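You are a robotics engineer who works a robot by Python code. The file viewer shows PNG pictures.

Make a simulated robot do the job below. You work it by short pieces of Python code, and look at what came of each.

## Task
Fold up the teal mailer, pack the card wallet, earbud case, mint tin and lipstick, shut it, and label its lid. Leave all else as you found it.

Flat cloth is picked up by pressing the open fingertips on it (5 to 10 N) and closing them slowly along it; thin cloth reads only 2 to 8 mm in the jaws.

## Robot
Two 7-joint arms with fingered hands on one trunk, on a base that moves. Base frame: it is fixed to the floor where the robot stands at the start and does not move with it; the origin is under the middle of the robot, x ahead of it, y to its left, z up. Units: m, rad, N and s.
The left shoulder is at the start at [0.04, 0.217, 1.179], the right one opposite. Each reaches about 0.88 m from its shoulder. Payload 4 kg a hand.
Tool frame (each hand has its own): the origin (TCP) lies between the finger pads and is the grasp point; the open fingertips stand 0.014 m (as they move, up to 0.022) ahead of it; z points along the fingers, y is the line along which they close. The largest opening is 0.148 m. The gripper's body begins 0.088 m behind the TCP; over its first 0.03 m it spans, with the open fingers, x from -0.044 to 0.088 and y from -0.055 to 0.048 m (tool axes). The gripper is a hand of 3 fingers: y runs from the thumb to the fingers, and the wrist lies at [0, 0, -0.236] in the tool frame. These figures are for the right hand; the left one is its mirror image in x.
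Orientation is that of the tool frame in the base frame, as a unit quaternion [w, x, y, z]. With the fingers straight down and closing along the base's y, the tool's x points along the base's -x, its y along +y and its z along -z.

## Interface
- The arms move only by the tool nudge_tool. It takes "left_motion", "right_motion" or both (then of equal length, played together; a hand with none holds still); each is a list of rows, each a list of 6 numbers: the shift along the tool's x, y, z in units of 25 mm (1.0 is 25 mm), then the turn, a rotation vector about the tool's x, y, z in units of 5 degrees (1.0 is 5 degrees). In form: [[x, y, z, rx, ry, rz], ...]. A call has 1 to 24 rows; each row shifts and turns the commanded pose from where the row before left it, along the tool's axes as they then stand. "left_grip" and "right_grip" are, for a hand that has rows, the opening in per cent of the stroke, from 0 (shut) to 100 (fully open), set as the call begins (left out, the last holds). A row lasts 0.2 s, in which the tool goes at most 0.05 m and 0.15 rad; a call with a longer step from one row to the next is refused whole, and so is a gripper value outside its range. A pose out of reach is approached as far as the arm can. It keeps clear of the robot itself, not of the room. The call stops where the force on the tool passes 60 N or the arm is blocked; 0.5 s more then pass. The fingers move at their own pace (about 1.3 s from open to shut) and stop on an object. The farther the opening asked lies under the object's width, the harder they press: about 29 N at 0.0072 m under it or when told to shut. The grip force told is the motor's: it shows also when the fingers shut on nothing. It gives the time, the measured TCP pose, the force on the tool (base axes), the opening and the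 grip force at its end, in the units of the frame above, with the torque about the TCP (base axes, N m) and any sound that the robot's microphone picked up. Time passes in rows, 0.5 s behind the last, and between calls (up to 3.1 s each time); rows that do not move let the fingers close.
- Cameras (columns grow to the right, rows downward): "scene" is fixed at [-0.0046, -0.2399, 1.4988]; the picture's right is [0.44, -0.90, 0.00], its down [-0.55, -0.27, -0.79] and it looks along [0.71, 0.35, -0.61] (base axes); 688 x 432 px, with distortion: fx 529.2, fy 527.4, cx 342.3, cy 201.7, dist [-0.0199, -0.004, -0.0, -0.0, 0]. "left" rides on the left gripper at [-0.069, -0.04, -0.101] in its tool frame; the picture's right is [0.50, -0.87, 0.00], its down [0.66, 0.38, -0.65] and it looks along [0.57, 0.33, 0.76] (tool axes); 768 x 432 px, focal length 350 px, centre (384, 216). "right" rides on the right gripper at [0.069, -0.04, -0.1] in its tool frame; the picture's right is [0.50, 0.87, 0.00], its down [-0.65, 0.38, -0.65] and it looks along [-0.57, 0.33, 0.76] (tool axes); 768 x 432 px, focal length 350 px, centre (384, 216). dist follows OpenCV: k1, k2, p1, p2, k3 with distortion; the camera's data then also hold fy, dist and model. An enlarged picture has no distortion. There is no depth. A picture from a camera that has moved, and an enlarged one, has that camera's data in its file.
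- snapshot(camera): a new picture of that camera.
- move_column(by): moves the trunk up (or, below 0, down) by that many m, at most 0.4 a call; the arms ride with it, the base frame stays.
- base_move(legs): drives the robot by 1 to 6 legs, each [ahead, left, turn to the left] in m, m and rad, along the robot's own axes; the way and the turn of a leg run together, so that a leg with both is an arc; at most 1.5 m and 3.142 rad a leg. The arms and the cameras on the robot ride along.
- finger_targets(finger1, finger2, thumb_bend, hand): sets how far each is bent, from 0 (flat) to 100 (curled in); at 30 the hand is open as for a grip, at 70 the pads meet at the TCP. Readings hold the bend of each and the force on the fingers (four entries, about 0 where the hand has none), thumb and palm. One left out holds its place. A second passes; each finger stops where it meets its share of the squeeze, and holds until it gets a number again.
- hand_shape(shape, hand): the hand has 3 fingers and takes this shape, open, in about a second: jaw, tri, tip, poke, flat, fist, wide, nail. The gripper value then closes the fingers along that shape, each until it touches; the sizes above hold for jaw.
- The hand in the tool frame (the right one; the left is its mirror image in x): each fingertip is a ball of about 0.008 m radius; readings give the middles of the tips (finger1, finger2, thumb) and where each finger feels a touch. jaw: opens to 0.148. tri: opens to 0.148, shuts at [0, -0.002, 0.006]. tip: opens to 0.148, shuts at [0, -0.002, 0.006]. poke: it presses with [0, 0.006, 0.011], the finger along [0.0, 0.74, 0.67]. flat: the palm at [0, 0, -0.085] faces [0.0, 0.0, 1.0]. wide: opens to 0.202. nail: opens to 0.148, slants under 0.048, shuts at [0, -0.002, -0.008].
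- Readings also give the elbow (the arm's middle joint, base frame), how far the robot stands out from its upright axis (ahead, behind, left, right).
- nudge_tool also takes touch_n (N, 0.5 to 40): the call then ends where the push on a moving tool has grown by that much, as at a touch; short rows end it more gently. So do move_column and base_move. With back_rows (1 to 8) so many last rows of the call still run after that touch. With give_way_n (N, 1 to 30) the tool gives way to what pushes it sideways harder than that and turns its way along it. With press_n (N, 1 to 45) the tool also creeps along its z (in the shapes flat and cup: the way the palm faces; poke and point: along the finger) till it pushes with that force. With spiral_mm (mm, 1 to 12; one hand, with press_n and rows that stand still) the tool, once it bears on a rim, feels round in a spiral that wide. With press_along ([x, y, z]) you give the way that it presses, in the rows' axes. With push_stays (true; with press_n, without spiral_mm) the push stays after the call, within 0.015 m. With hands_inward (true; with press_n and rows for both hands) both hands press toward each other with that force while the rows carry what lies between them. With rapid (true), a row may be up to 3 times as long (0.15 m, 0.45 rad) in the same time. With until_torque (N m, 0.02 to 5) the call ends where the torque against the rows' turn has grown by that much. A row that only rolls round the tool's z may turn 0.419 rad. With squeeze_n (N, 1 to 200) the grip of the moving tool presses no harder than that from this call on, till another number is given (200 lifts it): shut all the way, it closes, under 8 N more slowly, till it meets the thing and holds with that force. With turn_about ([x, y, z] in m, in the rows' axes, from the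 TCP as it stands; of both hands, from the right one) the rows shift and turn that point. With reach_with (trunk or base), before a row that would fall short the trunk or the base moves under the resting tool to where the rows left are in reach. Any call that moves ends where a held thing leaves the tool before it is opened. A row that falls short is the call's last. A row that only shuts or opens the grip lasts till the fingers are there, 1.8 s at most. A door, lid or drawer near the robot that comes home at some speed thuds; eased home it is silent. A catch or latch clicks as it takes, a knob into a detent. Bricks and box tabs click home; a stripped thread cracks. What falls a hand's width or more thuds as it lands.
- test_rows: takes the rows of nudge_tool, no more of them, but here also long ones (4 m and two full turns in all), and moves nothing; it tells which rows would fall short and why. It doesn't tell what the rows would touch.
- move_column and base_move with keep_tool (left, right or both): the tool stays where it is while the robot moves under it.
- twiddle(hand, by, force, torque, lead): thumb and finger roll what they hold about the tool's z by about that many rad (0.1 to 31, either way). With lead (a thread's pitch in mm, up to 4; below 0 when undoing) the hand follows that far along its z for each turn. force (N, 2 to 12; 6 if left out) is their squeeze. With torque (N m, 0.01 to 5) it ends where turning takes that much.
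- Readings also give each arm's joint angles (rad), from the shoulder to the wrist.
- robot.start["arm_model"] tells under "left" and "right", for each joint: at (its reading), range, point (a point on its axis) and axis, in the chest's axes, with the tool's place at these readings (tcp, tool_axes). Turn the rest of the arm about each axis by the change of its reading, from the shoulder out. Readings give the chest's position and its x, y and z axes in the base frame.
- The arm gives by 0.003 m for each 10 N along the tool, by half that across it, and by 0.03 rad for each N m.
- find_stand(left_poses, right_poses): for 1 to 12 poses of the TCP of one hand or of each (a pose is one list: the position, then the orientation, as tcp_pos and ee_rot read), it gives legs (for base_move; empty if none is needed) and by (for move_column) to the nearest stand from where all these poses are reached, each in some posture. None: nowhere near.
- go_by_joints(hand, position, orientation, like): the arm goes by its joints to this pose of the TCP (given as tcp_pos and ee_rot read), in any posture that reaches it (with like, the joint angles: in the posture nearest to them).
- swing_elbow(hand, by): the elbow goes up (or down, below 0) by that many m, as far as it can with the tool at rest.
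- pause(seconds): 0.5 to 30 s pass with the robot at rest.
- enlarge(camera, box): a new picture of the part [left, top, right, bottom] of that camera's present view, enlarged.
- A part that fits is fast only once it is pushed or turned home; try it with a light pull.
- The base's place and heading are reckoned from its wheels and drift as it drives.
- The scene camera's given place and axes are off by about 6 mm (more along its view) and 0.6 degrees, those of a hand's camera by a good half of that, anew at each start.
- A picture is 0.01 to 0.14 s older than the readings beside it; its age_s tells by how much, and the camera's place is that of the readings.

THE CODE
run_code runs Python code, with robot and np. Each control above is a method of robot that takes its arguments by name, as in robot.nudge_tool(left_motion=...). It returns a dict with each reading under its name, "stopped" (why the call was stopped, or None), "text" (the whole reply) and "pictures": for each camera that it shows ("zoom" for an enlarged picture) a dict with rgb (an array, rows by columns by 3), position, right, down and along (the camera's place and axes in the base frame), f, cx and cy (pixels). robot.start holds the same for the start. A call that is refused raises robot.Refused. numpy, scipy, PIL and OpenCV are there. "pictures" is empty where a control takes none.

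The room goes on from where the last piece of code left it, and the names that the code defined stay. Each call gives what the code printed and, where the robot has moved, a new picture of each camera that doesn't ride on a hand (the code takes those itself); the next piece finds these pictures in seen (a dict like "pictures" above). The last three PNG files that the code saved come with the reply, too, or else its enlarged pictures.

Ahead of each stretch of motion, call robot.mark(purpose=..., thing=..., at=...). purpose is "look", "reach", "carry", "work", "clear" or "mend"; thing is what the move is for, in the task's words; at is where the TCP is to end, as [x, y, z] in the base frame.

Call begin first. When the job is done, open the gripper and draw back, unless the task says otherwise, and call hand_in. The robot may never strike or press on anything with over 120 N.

Request:
begin()

```text
The code runs in /workdir/runs/start0.
t: 0.0
left_tcp_pos: [0.5437, 0.3283, 1.0118]
left_ee_rot: [-0.001, -0.001, 1.0, 0.0]
left_contact_force: [-0.2, -0.7, 0.3]
left_wrist_torque: [0.01, -0.02, 0.0]
left_finger_gap: 0.1482
left_finger_force: 0.0
left_shape: jaw
left_bend: [30.0, 30.0, 30.0]
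left_finger forces: [0.0, 0.0, 0.1, 0.0, 0.1, 0.0]
left_fingertips: [[-0.0709, 0.0416, 0.006], [0.0703, 0.0409, 0.0058], [-0.0002, -0.0822, 0.0062]]
left_joint angles: [1.738, 0.85, -1.613, 1.499, -2.152, 2.039, -1.602]
left_elbow: [0.3009, 0.4686, 1.2233]
right_tcp_pos: [0.427, -0.1499, 0.9921]
right_ee_rot: [-0.001, 0.0, 1.0, 0.0]
right_contact_force: [1.4, 0.2, 0.0]
right_wrist_torque: [-0.01, 0.02, 0.0]
right_finger_gap: 0.1478
right_finger_force: 0.1
right_shape: jaw
right_bend: [30.0, 30.0, 30.0]
right_finger forces: [0.1, 0.0, 0.1, 0.0, 0.0, 0.0]
right_fingertips: [[0.0706, 0.0409, 0.0059], [-0.0709, 0.0416, 0.0057], [-0.0002, -0.0814, 0.0064]]
right_joint angles: [1.552, 0.653, -1.368, 2.059, -2.257, 2.173, 2.22]
right_elbow: [0.3461, -0.414, 1.1807]
trunk travel left (down, up): [-0.35, 0.156]
robot x, y, heading: [0.0021, -0.0009, -0.006]
stands out: [0.638, 0.276, 0.541, 0.483]
chest position: [0.0053, 0.0006, 1.1793]
chest axes: [[1.0, 0.0, -0.0047], [0.0, 1.0, -0.0006], [0.0047, 0.0006, 1.0]]
at 0 s; pictures: scene
```

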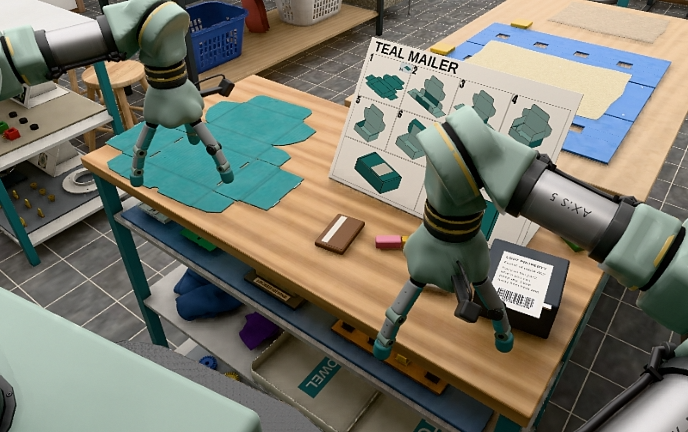

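```python
from PIL import Image
import os, json
def save(p,name,scale=1):
    im=Image.fromarray(np.asarray(p['rgb']).astype('uint8'))
    if scale!=1: im=im.resize((int(im.width*scale),int(im.height*scale)),Image.LANCZOS)
    im.save(name)
print(robot.start.keys())
print({k:v for k,v in robot.start['pictures']['scene'].items() if k!='rgb'})
print(robot.start['arm_model'])
L0=robot.snapshot(camera='left'); R0=robot.snapshot(camera='right')
print(L0['text'])
save(L0['pictures']['left'],'l0.png',1.5); save(R0['pictures']['right'],'r0.png',1.5)
z=robot.enlarge(camera='scene',box=[320,30,590,230]); save(z['pictures']['zoom'],'z0.png')
print({k:v for k,v in z['pictures']['zoom'].items() if k!='rgb'}, z['pictures']['zoom']['rgb'].shape)
```

```text
dict_keys(['stopped', 'text', 't', 'left_tcp_pos', 'left_ee_rot', 'left_contact_force', 'left_wrist_torque', 'left_finger_gap', 'left_finger_force', 'left_shape', 'left_bend', 'left_finger forces', 'left_fingertips', 'left_joint angles', 'left_elbow', 'right_tcp_pos', 'right_ee_rot', 'right_contact_force', 'right_wrist_torque', 'right_finger_gap', 'right_finger_force', 'right_shape', 'right_bend', 'right_finger forces', 'right_fingertips', 'right_joint angles', 'right_elbow', 'trunk travel left (down, up)', 'robot x, y, heading', 'stands out', 'chest position', 'chest axes', 'pictures', 'arm_model'])
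{'position': array([-0.0046, -0.2399,  1.4988]), 'right': array([ 0.4409, -0.8976,  0.    ]), 'down': array([-0.5462, -0.2683, -0.7935]), 'along': array([ 0.7122,  0.3498, -0.6085]), 'f': 529.2, 'cx': 342.3, 'cy': 201.7, 'fy': 527.4, 'dist': array([-0.0199, -0.004 , -0.    , -0.    ,  0.    ]), 'model': 'radial', 'age_s': 0.069}
{'left': {'at': [1.73817, 0.85067, -1.61338, 1.49889, -2.15147, 2.03837, -1.60291], 'range': [[-1.15192, 2.96706], [-0.40143, 2.56563], [-2.56563, 2.56563], [0.03491, 2.51327], [-2.86234, 2.86234], [-2.86234, 2.86234], [-3.00197, 3.00197]], 'point': [[0.0345, 0.1457, 0.0011], [0.0345, 0.2159, 0.0011], [0.1057, 0.2982, 0.0135], [0.2942, 0.4706, 0.0451], [0.3825, 0.441, 0.0567], [0.5321, 0.327, 0.0745], [0.5326, 0.327, 0.0195]], 'axis': [[0.0, -1.0, -0.0006], [-0.1711, -0.0006, 0.9852], [-0.6497, -0.7517, -0.1133], [0.1395, 0.0286, -0.9898], [-0.792, 0.6032, -0.0942], [-0.0321, 0.8652, 0.5004], [-0.0085, -0.0005, 1.0]], 'slides': [False, False, False, False, False, False, False], 'tcp': [0.5341, 0.3271, -0.1612], 'tool_axes': [[-1.0, 0.0, -0.0085], [0.0, 1.0, 0.0005], [0.0085, 0.0005, -1.0]]}, 'right': {'at': [1.55195, 0.65293, -1.36764, 2.05879, -2.25706, 2.17293, 2.22093], 'range': [[-1.15192, 2.96706], [-0.40143, 2.56563], [-2.56563, 2.56563], [0.03491, 2.51327], [-2.86234, 2.86234], [-2.86234, 2.86234], [-3.00197, 3.00197]], 'point': [[0.0345, -0.1471, 0.0009], [0.0345, -0.2172, 0.0009], [0.1215, -0.2838, -0.0004], [0.3425, -0.4157, 0.0024], [0.3859, -0.3345, 0.0206], [0.4153, -0.1509, 0.0539], [0.4157, -0.1509, -0.0011]], 'axis': [[0.0, -1.0, -0.0006], [-0.0142, 0.0006, -0.9999], [0.7942, -0.6075, -0.0116], [-0.1087, -0.1609, 0.981], [0.1556, 0.9719, 0.1766], [-0.5203, 0.6895, -0.5039], [0.0081, 0.0008, -1.0]], 'slides': [False, False, False,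 False, False, False, False], 'tcp': [0.4172, -0.1507, -0.1817], 'tool_axes': [[-1.0, -0.0003, -0.0082], [-0.0004, 1.0, 0.0008], [0.0081, 0.0008, -1.0]]}}
taken
{'position': array([-0.0046, -0.2399,  1.4988]), 'right': array([ 0.4409, -0.8976,  0.    ]), 'down': array([-0.5462, -0.2683, -0.7935]), 'along': array([ 0.7122,  0.3498, -0.6085]), 'f': 1134.8, 'cx': 100.4, 'cy': 371.9, 'age_s': 0.069} (433, 688, 3)
at 0 s; pictures: l0.png, r0.png, z0.png
```

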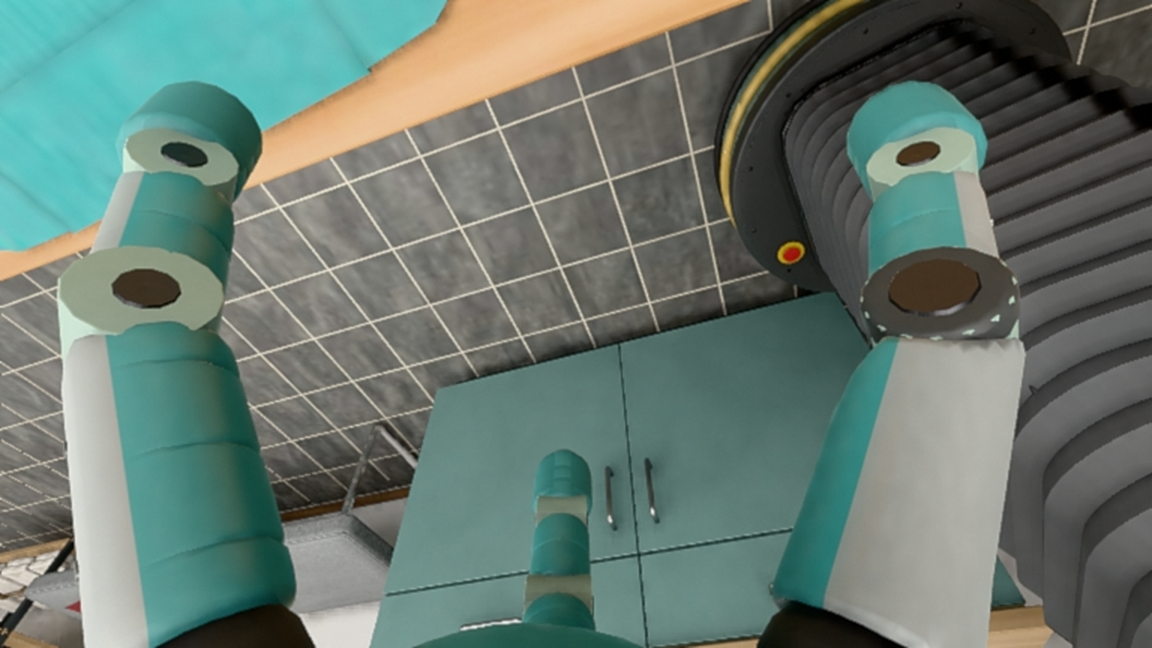

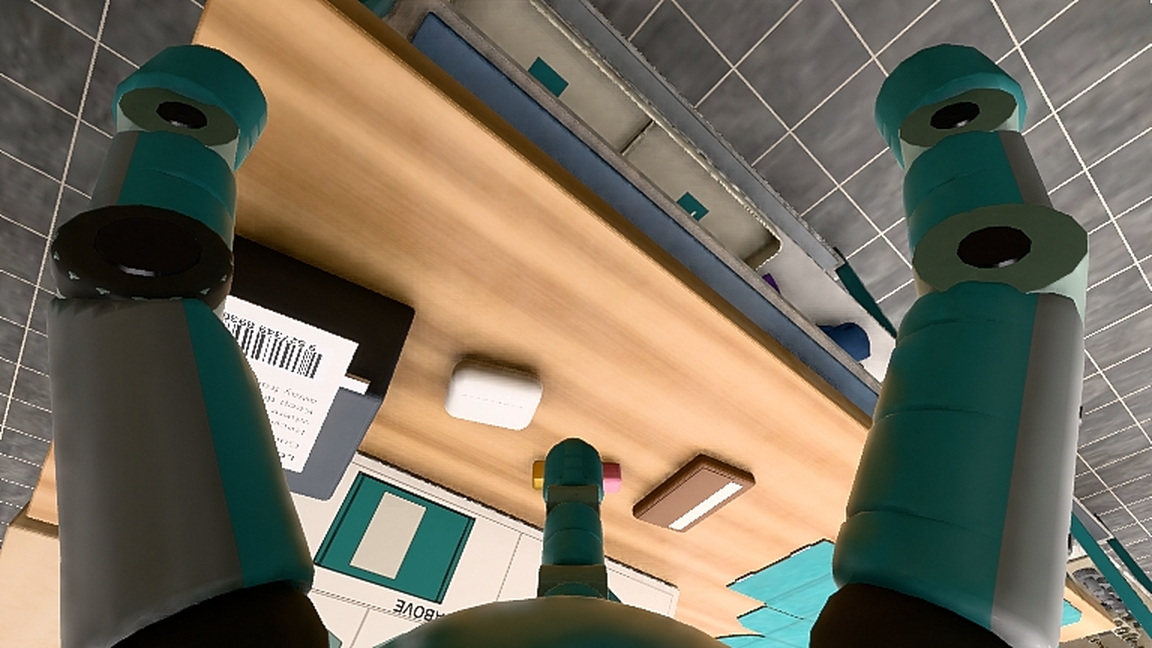

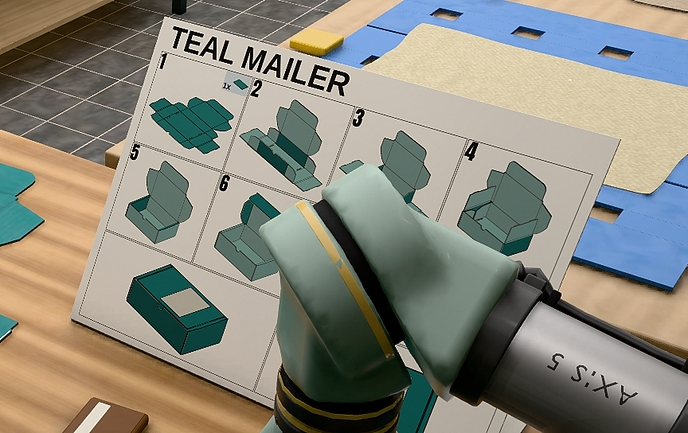

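```python
def zoom(cam,box,name,scale=1):
    z=robot.enlarge(camera=cam,box=box)['pictures']['zoom']; save(z,name,scale); return z
z1=zoom('scene',[355,50,470,122],'z1.png',1.5)
z2=zoom('scene',[340,95,455,167],'z2.png',1.5)
z3=zoom('scene',[90,75,330,225],'z3.png',2)
```

```text
at 0 s; pictures: z1.png, z2.png, z3.png
```

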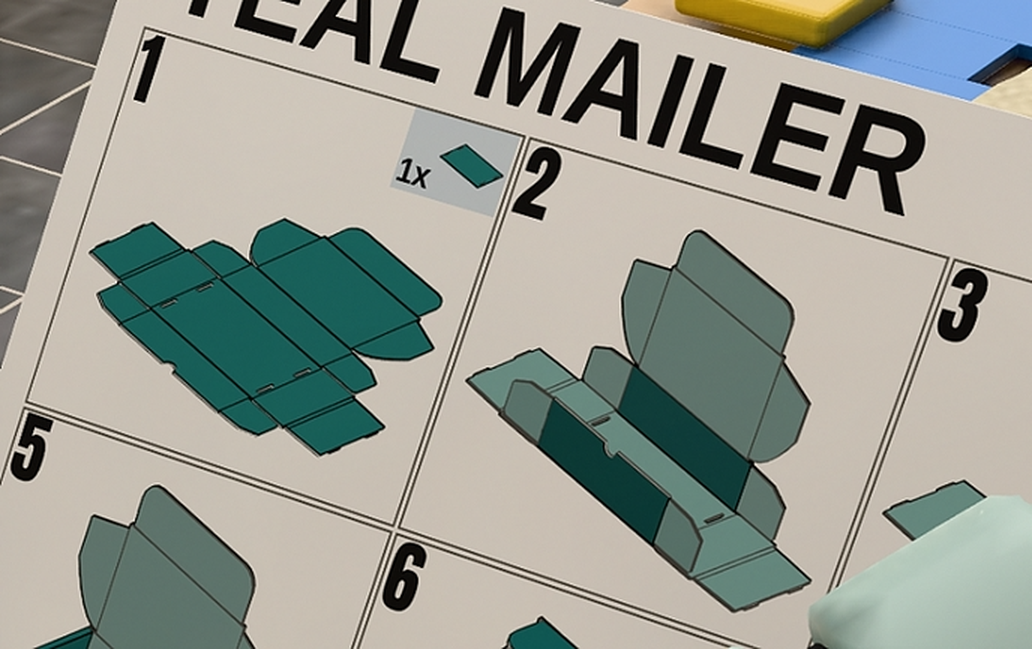

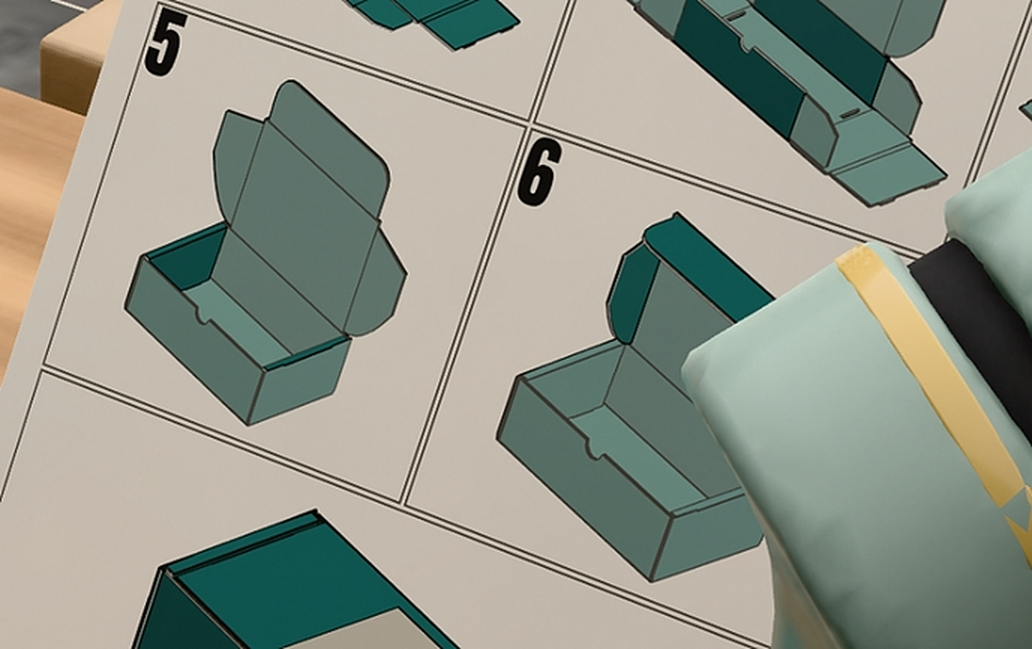

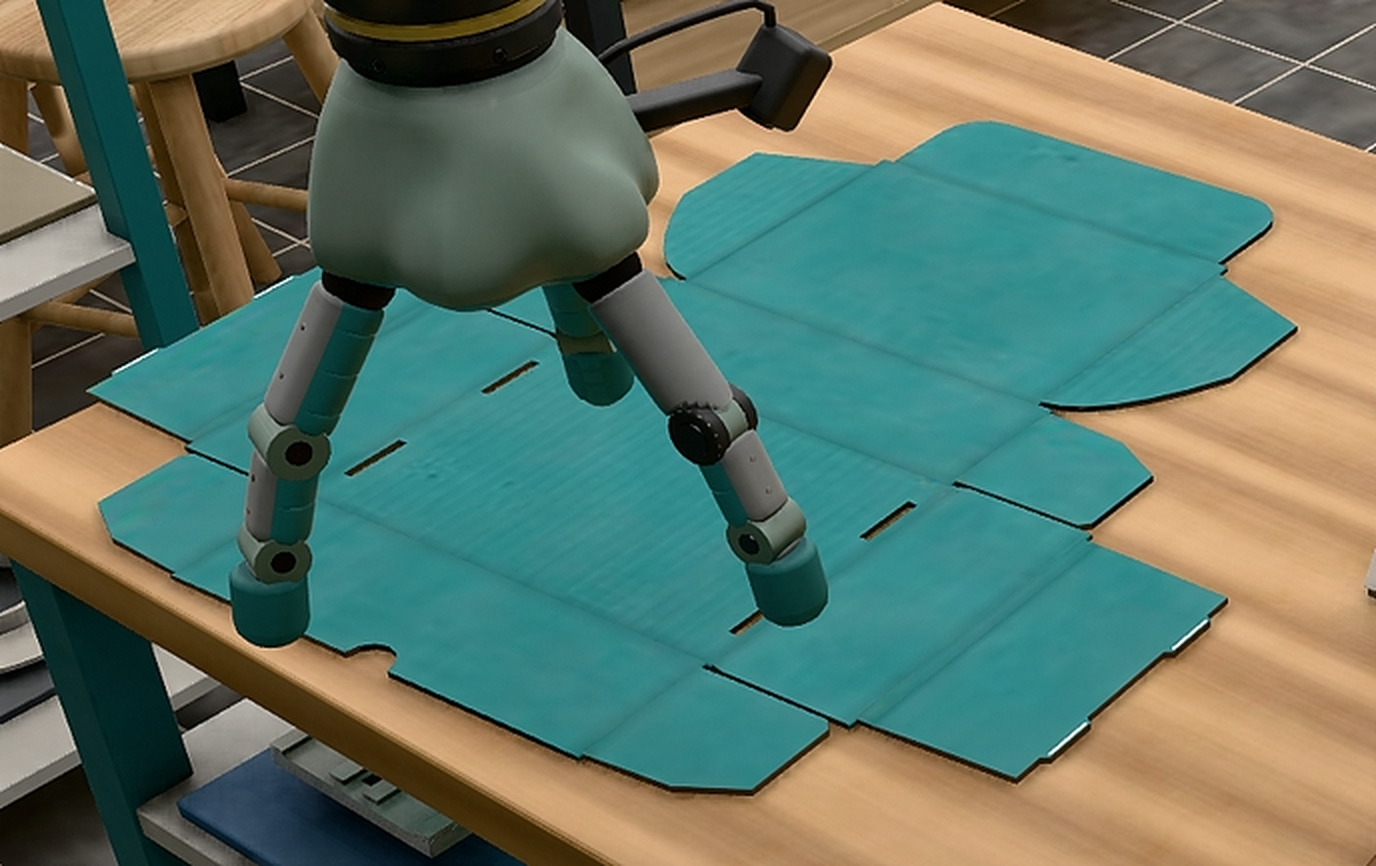

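```python
z4=zoom('scene',[450,75,580,165],'z4.png',1.5)
z5=zoom('scene',[470,215,610,345],'z5.png',1.5)
z6=zoom('scene',[300,140,460,270],'z6.png',1.5)
```

```text
at 0 s; pictures: z4.png, z5.png, z6.png
```

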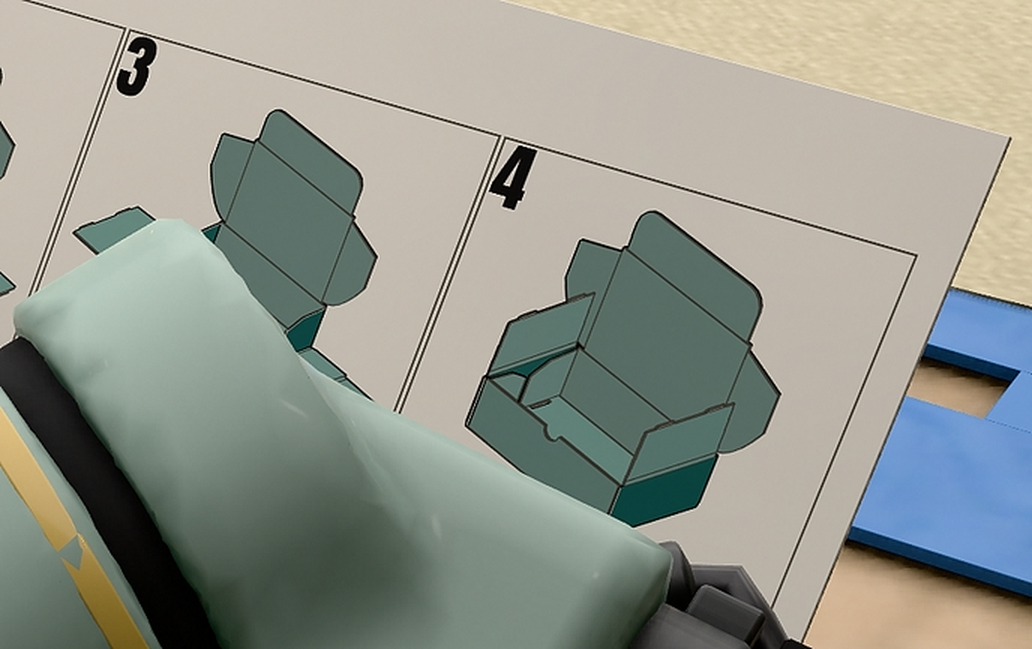

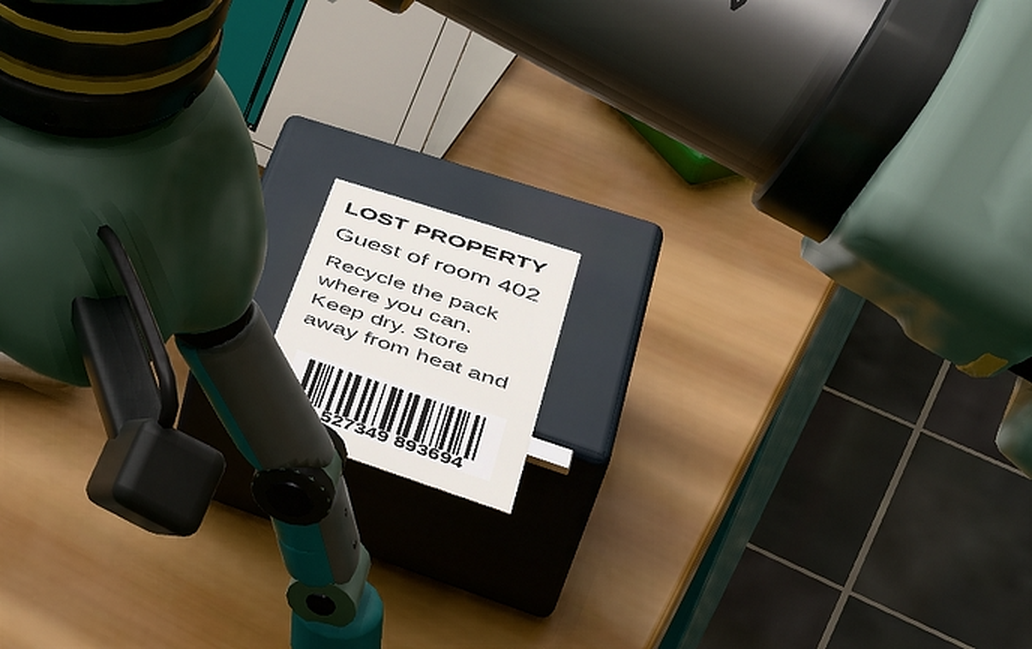

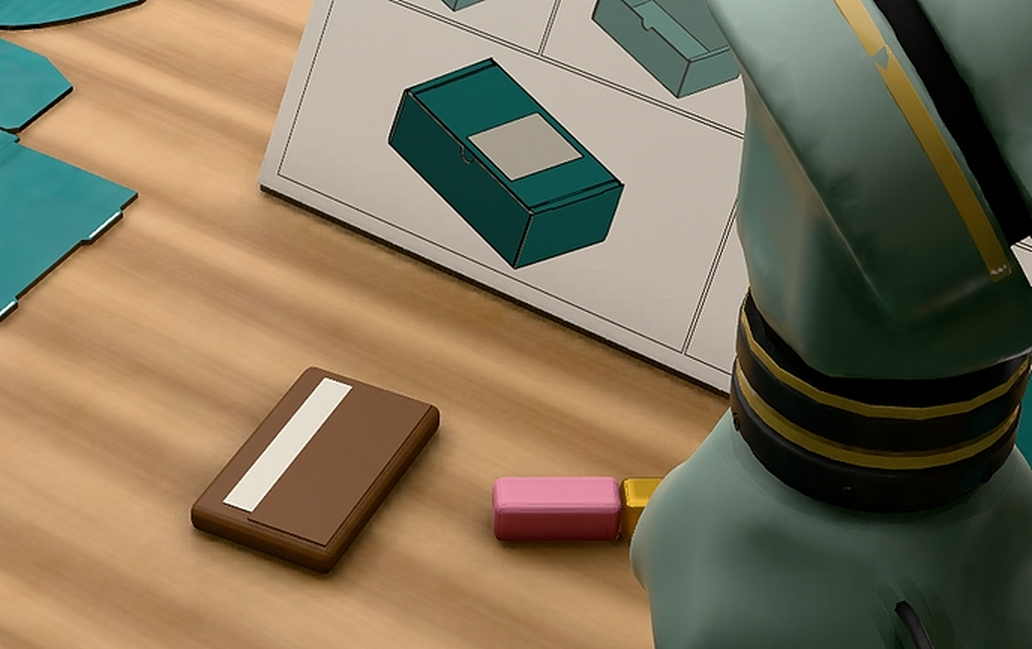

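```python
z7=zoom('right',[190,280,460,432],'z7.png',1.5)
z8=zoom('right',[130,130,400,340],'z8.png',1.5)
z9=zoom('right',[340,270,600,432],'z9.png',1.5)
```

```text
at 0 s; pictures: z7.png, z8.png, z9.png
```

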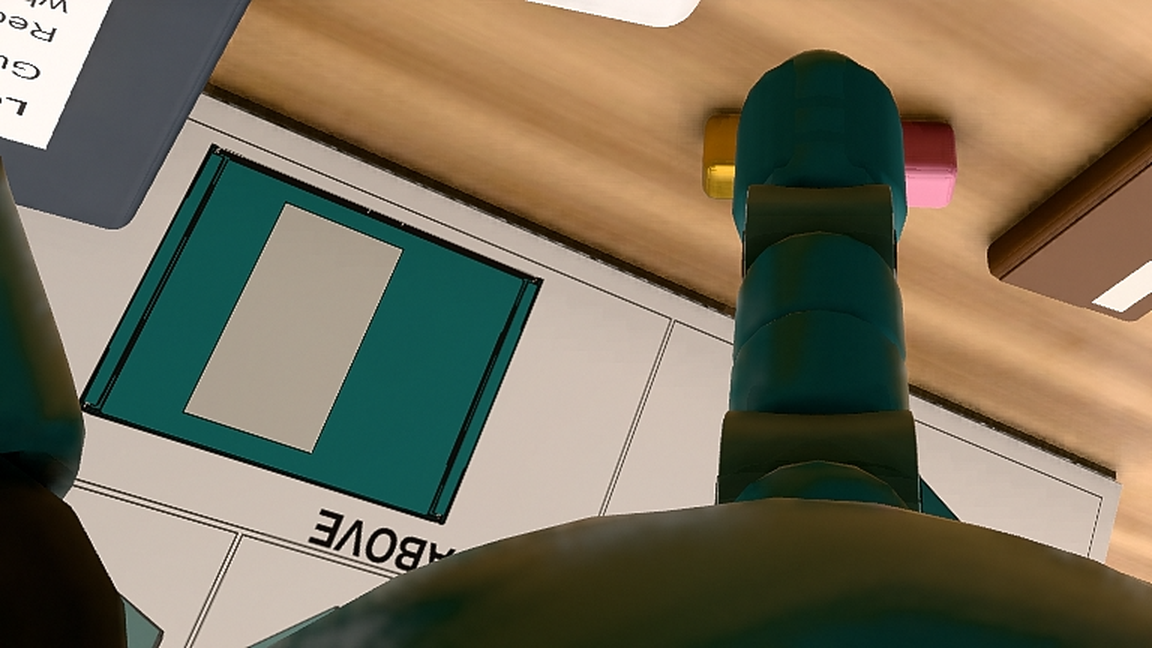

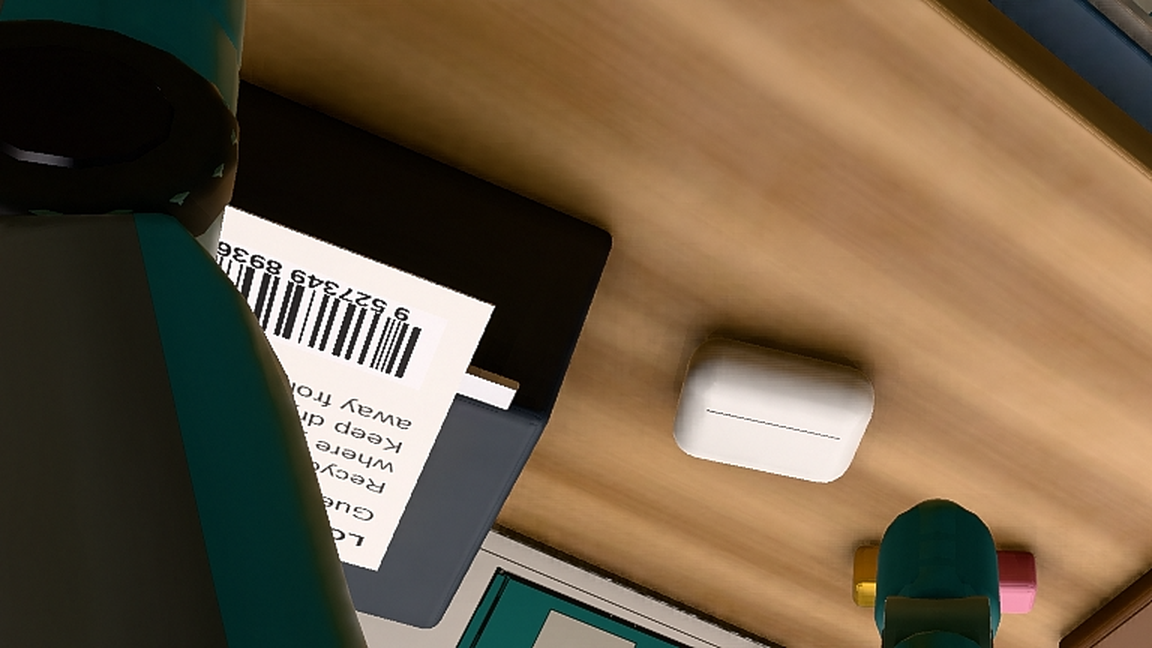

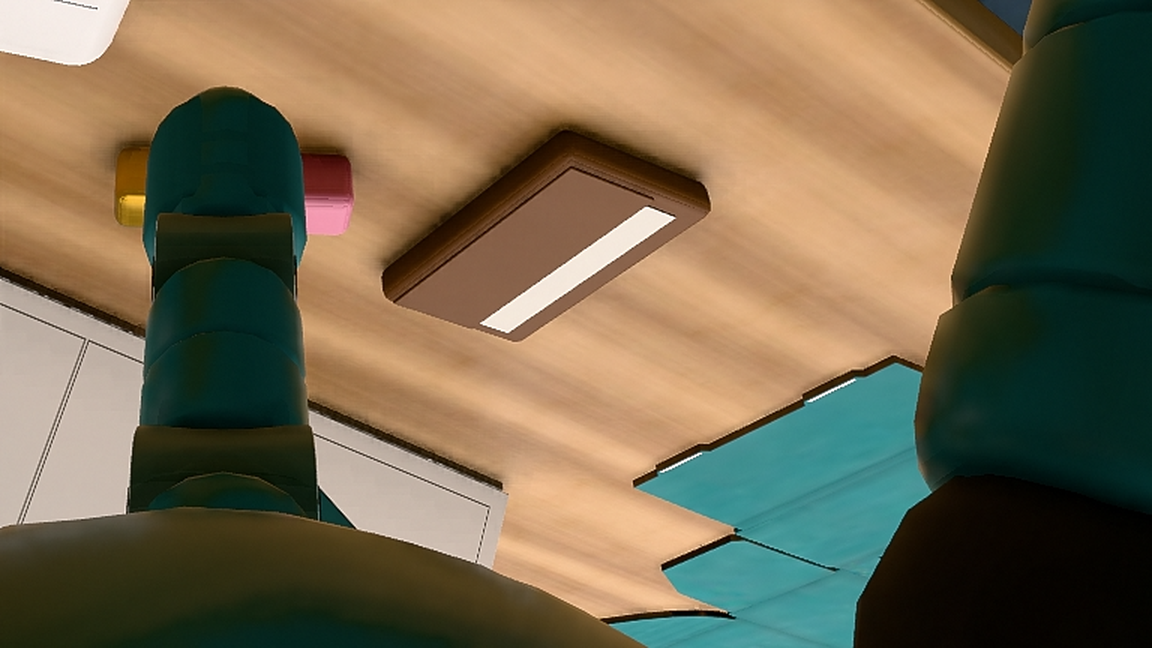

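```python
from scipy.spatial.transform import Rotation as Rot
import cv2
def ray(p,u,v,s=1):
    u=(u+0.5)/s-0.5; v=(v+0.5)/s-0.5
    x=(u-p['cx'])/p['f']; y=(v-p['cy'])/p.get('fy',p['f'])
    if 'dist' in p:
        k1,k2=p['dist'][:2]; x0,y0=x,y
        for _ in range(8):
            r2=x*x+y*y; d=1+k1*r2+k2*r2*r2; x=x0/d; y=y0/d
    d=x*np.array(p['right'])+y*np.array(p['down'])+np.array(p['along'])
    return np.array(p['position']),d/np.linalg.norm(d)
def onz(p,u,v,z,s=1):
    o,d=ray(p,u,v,s); return o+d*(z-o[2])/d[2]
def tri(*rays):
    A=np.zeros((3,3));b=np.zeros(3)
    for o,d in rays:
        M=np.eye(3)-np.outer(d,d);A+=M;b+=M@o
    X=np.linalg.solve(A,b)
    return X,[np.linalg.norm(np.cross(X-o,d)) for o,d in rays]
def proj(p,X,s=1):
    X=np.atleast_2d(X)-np.array(p['position'])
    x=X@np.array(p['right']);y=X@np.array(p['down']);z=X@np.array(p['along'])
    x=x/z;y=y/z
    if 'dist' in p:
        k1,k2=p['dist'][:2]; r2=x*x+y*y; d=1+k1*r2+k2*r2*r2; x=x*d;y=y*d
    return (np.stack([x*p['f']+p['cx'],y*p.get('fy',p['f'])+p['cy']],1)+0.5)*s-0.5
np.set_printoptions(precision=4,suppress=True,linewidth=160)
# corners of right inner wall, slit root
print(tri(ray(z3,1017,776,2),ray(z9,897,363,1.5)))
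print(tri(ray(z3,1227,599,2),ray(z9,635,487,1.5)))
print(tri(ray(z3,1152,478,2),ray(z9,662,570,1.5)))
print(tri(ray(z3,957,483,2),ray(z9,837,571,1.5)))
# wallet stripe
print(tri(ray(z6,224,503,1.5),ray(z9,677,217,1.5)))
print(tri(ray(z6,352,386,1.5),ray(z9,480,324,1.5)))
# label
print(tri(ray(z5,335,180,1.5),ray(z8,377,570,1.5)))
# card corner
print(tri(ray(z6,260,184,1.5),ray(z9,507,493,1.5)))
```

```text
(array([0.6552, 0.2497, 0.8559]), [np.float64(0.003347890710925447), np.float64(0.003347890710925506)])
(array([0.7824, 0.2396, 0.8538]), [np.float64(0.0030038542667279616), np.float64(0.0030038542667279087)])
(array([0.8434, 0.3079, 0.853 ]), [np.float64(0.002686704742557504), np.float64(0.0026867047425575712)])
(array([0.8033, 0.3727, 0.8548]), [np.float64(0.0031927286091851504), np.float64(0.0031927286091853937)])
(array([0.6112, 0.1057, 0.8666]), [np.float64(0.0030925063814988326), np.float64(0.0030925063814989683)])
(array([0.6947, 0.0956, 0.8637]), [np.float64(0.003160698812260747), np.float64(0.0031606988122607335)])
(array([ 0.6803, -0.1972,  0.9109]), [np.float64(2.3167647795862274e-05), np.float64(2.3167647795942068e-05)])
(array([0.8085, 0.1944, 0.8562]), [np.float64(0.003289384418953719), np.float64(0.003289384418953675)])
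at 0 s; pictures: none, as the robot has not moved
```

```python
def topview(p,z,x0,x1,y0,y1,res=0.0005,grid=0.05,name=None):
    xs=np.arange(x1,x0,-res); ys=np.arange(y1,y0,-res)
    XX,YY=np.meshgrid(xs,ys,indexing='ij')
    P=np.stack([XX.ravel(),YY.ravel(),np.full(XX.size,z)],1)
    uv=proj(p,P).astype('float32')
    im=cv2.remap(np.asarray(p['rgb']).astype('uint8'),uv[:,0].reshape(XX.shape),uv[:,1].reshape(XX.shape),cv2.INTER_CUBIC)
    im=np.ascontiguousarray(im)
    if grid:
        for x in np.arange(np.ceil(x0/grid)*grid,x1,grid):
            r=int(round((x1-x)/res)); 
            cv2.putText(im,'%.2f'%x,(2,r),0,0.45,(255,255,0),1)
            for y in np.arange(np.ceil(y0/grid)*grid,y1,grid):
                c=int(round((y1-y)/res)); cv2.drawMarker(im,(c,r),(255,0,0),cv2.MARKER_CROSS,7,1)
        for y in np.arange(np.ceil(y0/grid)*grid,y1,grid):
            c=int(round((y1-y)/res)); cv2.putText(im,'%.2f'%y,(c-15,14),0,0.45,(255,255,0),1)
    if name: Image.fromarray(im).save(name)
    return im
topview(z3,0.854,0.52,1.08,0.18,0.80,name='t0.png');
topview(robot.start['pictures']['scene'],0.851,0.4,1.2,-0.45,0.85,res=0.001,grid=0.1,name='t1.png');
pts=dict(FR=(706,666),BR=(957,483),owRf=(852,722),owRb=(1088,537),iwRf=(1017,776),iwRb=(1227,599),
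 fwR=(582,756),earFR1=(828,733),earFR2=(754,790),earFR3=(665,787),bwR=(1040,405),earBR1=(1088,525),earBR2=(1152,478),earBR3=(1128,448),
 lidR=(1222,274),lidL=(885,162),bwL=(686,279),dustR=(1297,328),dustL=(757,153),fwL=(175,576),earFL=(99,502),earFL2=(111,539),owLf=(187,448),iwLf=(88,391),
 slotL1=(347,472),slotL2=(403,440),slotL3=(484,390),slotL4=(536,362),slotR4=(914,504),slotR3=(863,536),slotR1=(731,631),tab1=(1047,757),tab2=(1088,722),tab3=(1172,653),tab4=(1209,619),notch1=(345,652),notch2=(390,673))
W={k:onz(z3,*v,0.854,2) for k,v in pts.items()}
for k,v in W.items(): print(k,v)
```

```text
FR [0.6667 0.3881 0.854 ]
BR [0.8091 0.3744 0.854 ]
owRf [0.6623 0.3213 0.854 ]
owRb [0.7992 0.3081 0.854 ]
iwRf [0.6619 0.2524 0.854 ]
iwRb [0.7866 0.2398 0.854 ]
fwR [0.6047 0.3942 0.854 ]
earFR1 [0.6533 0.3252 0.854 ]
earFR2 [0.6156 0.3291 0.854 ]
earFR3 [0.6035 0.3575 0.854 ]
bwR [0.8735 0.3766 0.854 ]
earBR1 [0.8063 0.3124 0.854 ]
earBR2 [0.8461 0.3074 0.854 ]
earBR3 [0.861  0.3273 0.854 ]
lidR [1.002 0.364 0.854]
lidL [1.0259 0.5579 0.854 ]
bwL [0.8948 0.572  0.854 ]
dustR [0.9751 0.3121 0.854 ]
dustL [1.0071 0.617  0.854 ]
fwL [0.625 0.603 0.854]
earFL [0.65   0.6673 0.854 ]
earFL2 [0.6329 0.6435 0.854 ]
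owLf [0.6948 0.6656 0.854 ]
iwLf [0.7099 0.7347 0.854 ]
slotL1 [0.7094 0.5956 0.854 ]
slotL2 [0.7376 0.5921 0.854 ]
slotL3 [0.7825 0.5888 0.854 ]
slotL4 [0.8098 0.5843 0.854 ]
slotR4 [0.7891 0.3811 0.854 ]
slotR3 [0.7617 0.386  0.854 ]
slotR1 [0.6884 0.3933 0.854 ]
tab1 [0.6755 0.2488 0.854 ]
tab2 [0.699  0.2465 0.854 ]
tab3 [0.7479 0.2409 0.854 ]
tab4 [0.7724 0.2394 0.854 ]
notch1 [0.6157 0.5113 0.854 ]
notch2 [0.613  0.4878 0.854 ]
at 0 s; pictures: t0.png, t1.png
```

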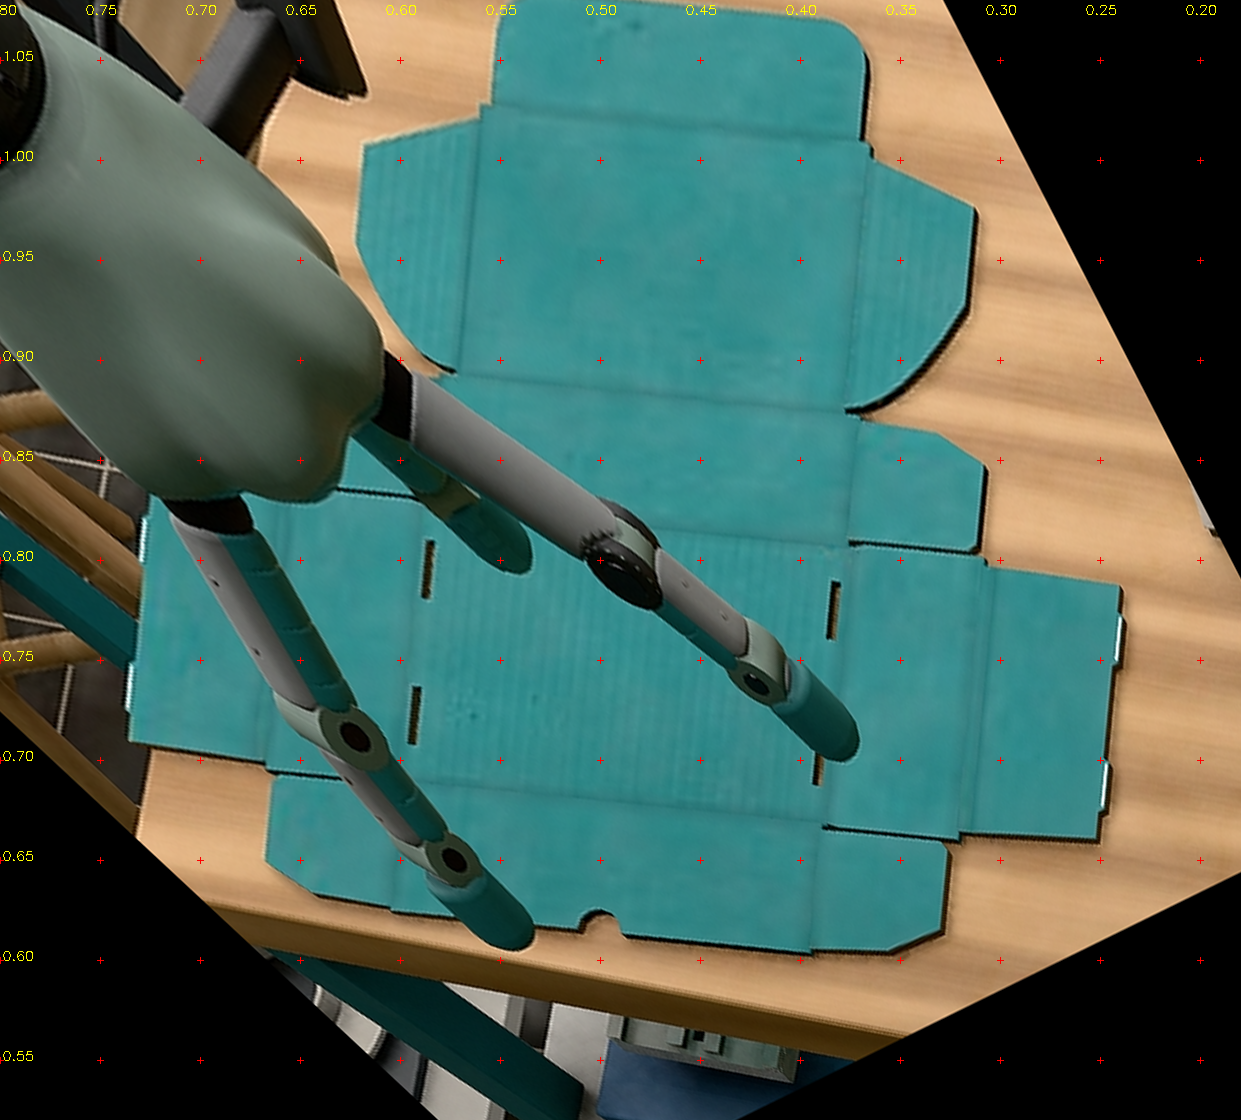

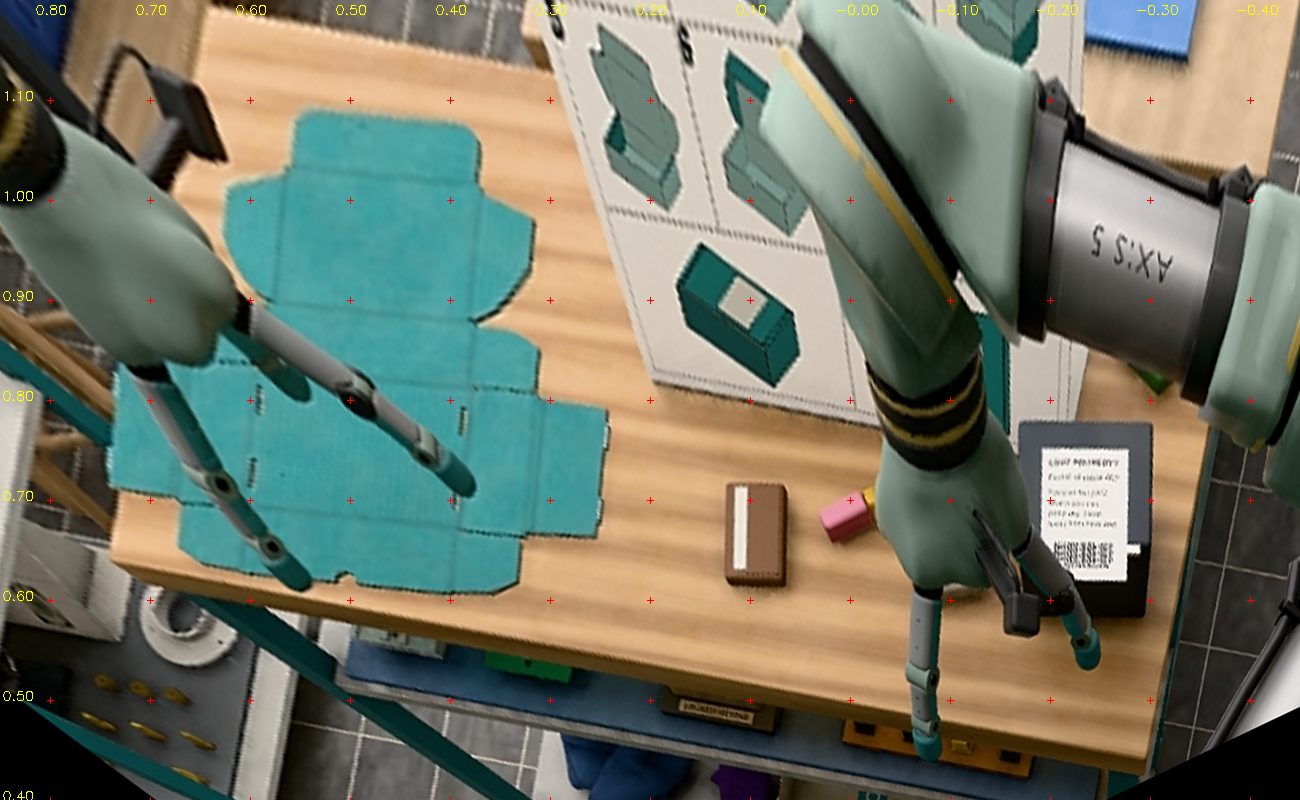

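```python
za=zoom('scene',[0,0,240,290],'za.png',2)
zb=zoom('scene',[225,165,315,222],'zb.png',1.5)
zc=zoom('scene',[120,115,240,195],'zc.png',1.5)
S0=robot.start['pictures']['scene']
for n,(u,v,z) in dict(tFL=(83,157,0.851),tFR=(527,421,0.851),tBL=(254,75,0.851),cartleg=(33,266,0),post=(120,135,0.0),base=(150,330,0)).items(): print(n,onz(S0,u,v,z))
print([m for m in dir(robot) if not m.startswith('_')])
```

```text
tFL [0.644  0.7359 0.851 ]
tFR [ 0.4352 -0.2934  0.851 ]
tBL [1.1899 0.6357 0.851 ]
cartleg [0.8136 1.5551 0.    ]
post [1.7536 2.0107 0.    ]
base [ 0.7762  0.9029 -0.    ]
['Refused', 'start']
at 0 s; pictures: za.png, zb.png, zc.png
```

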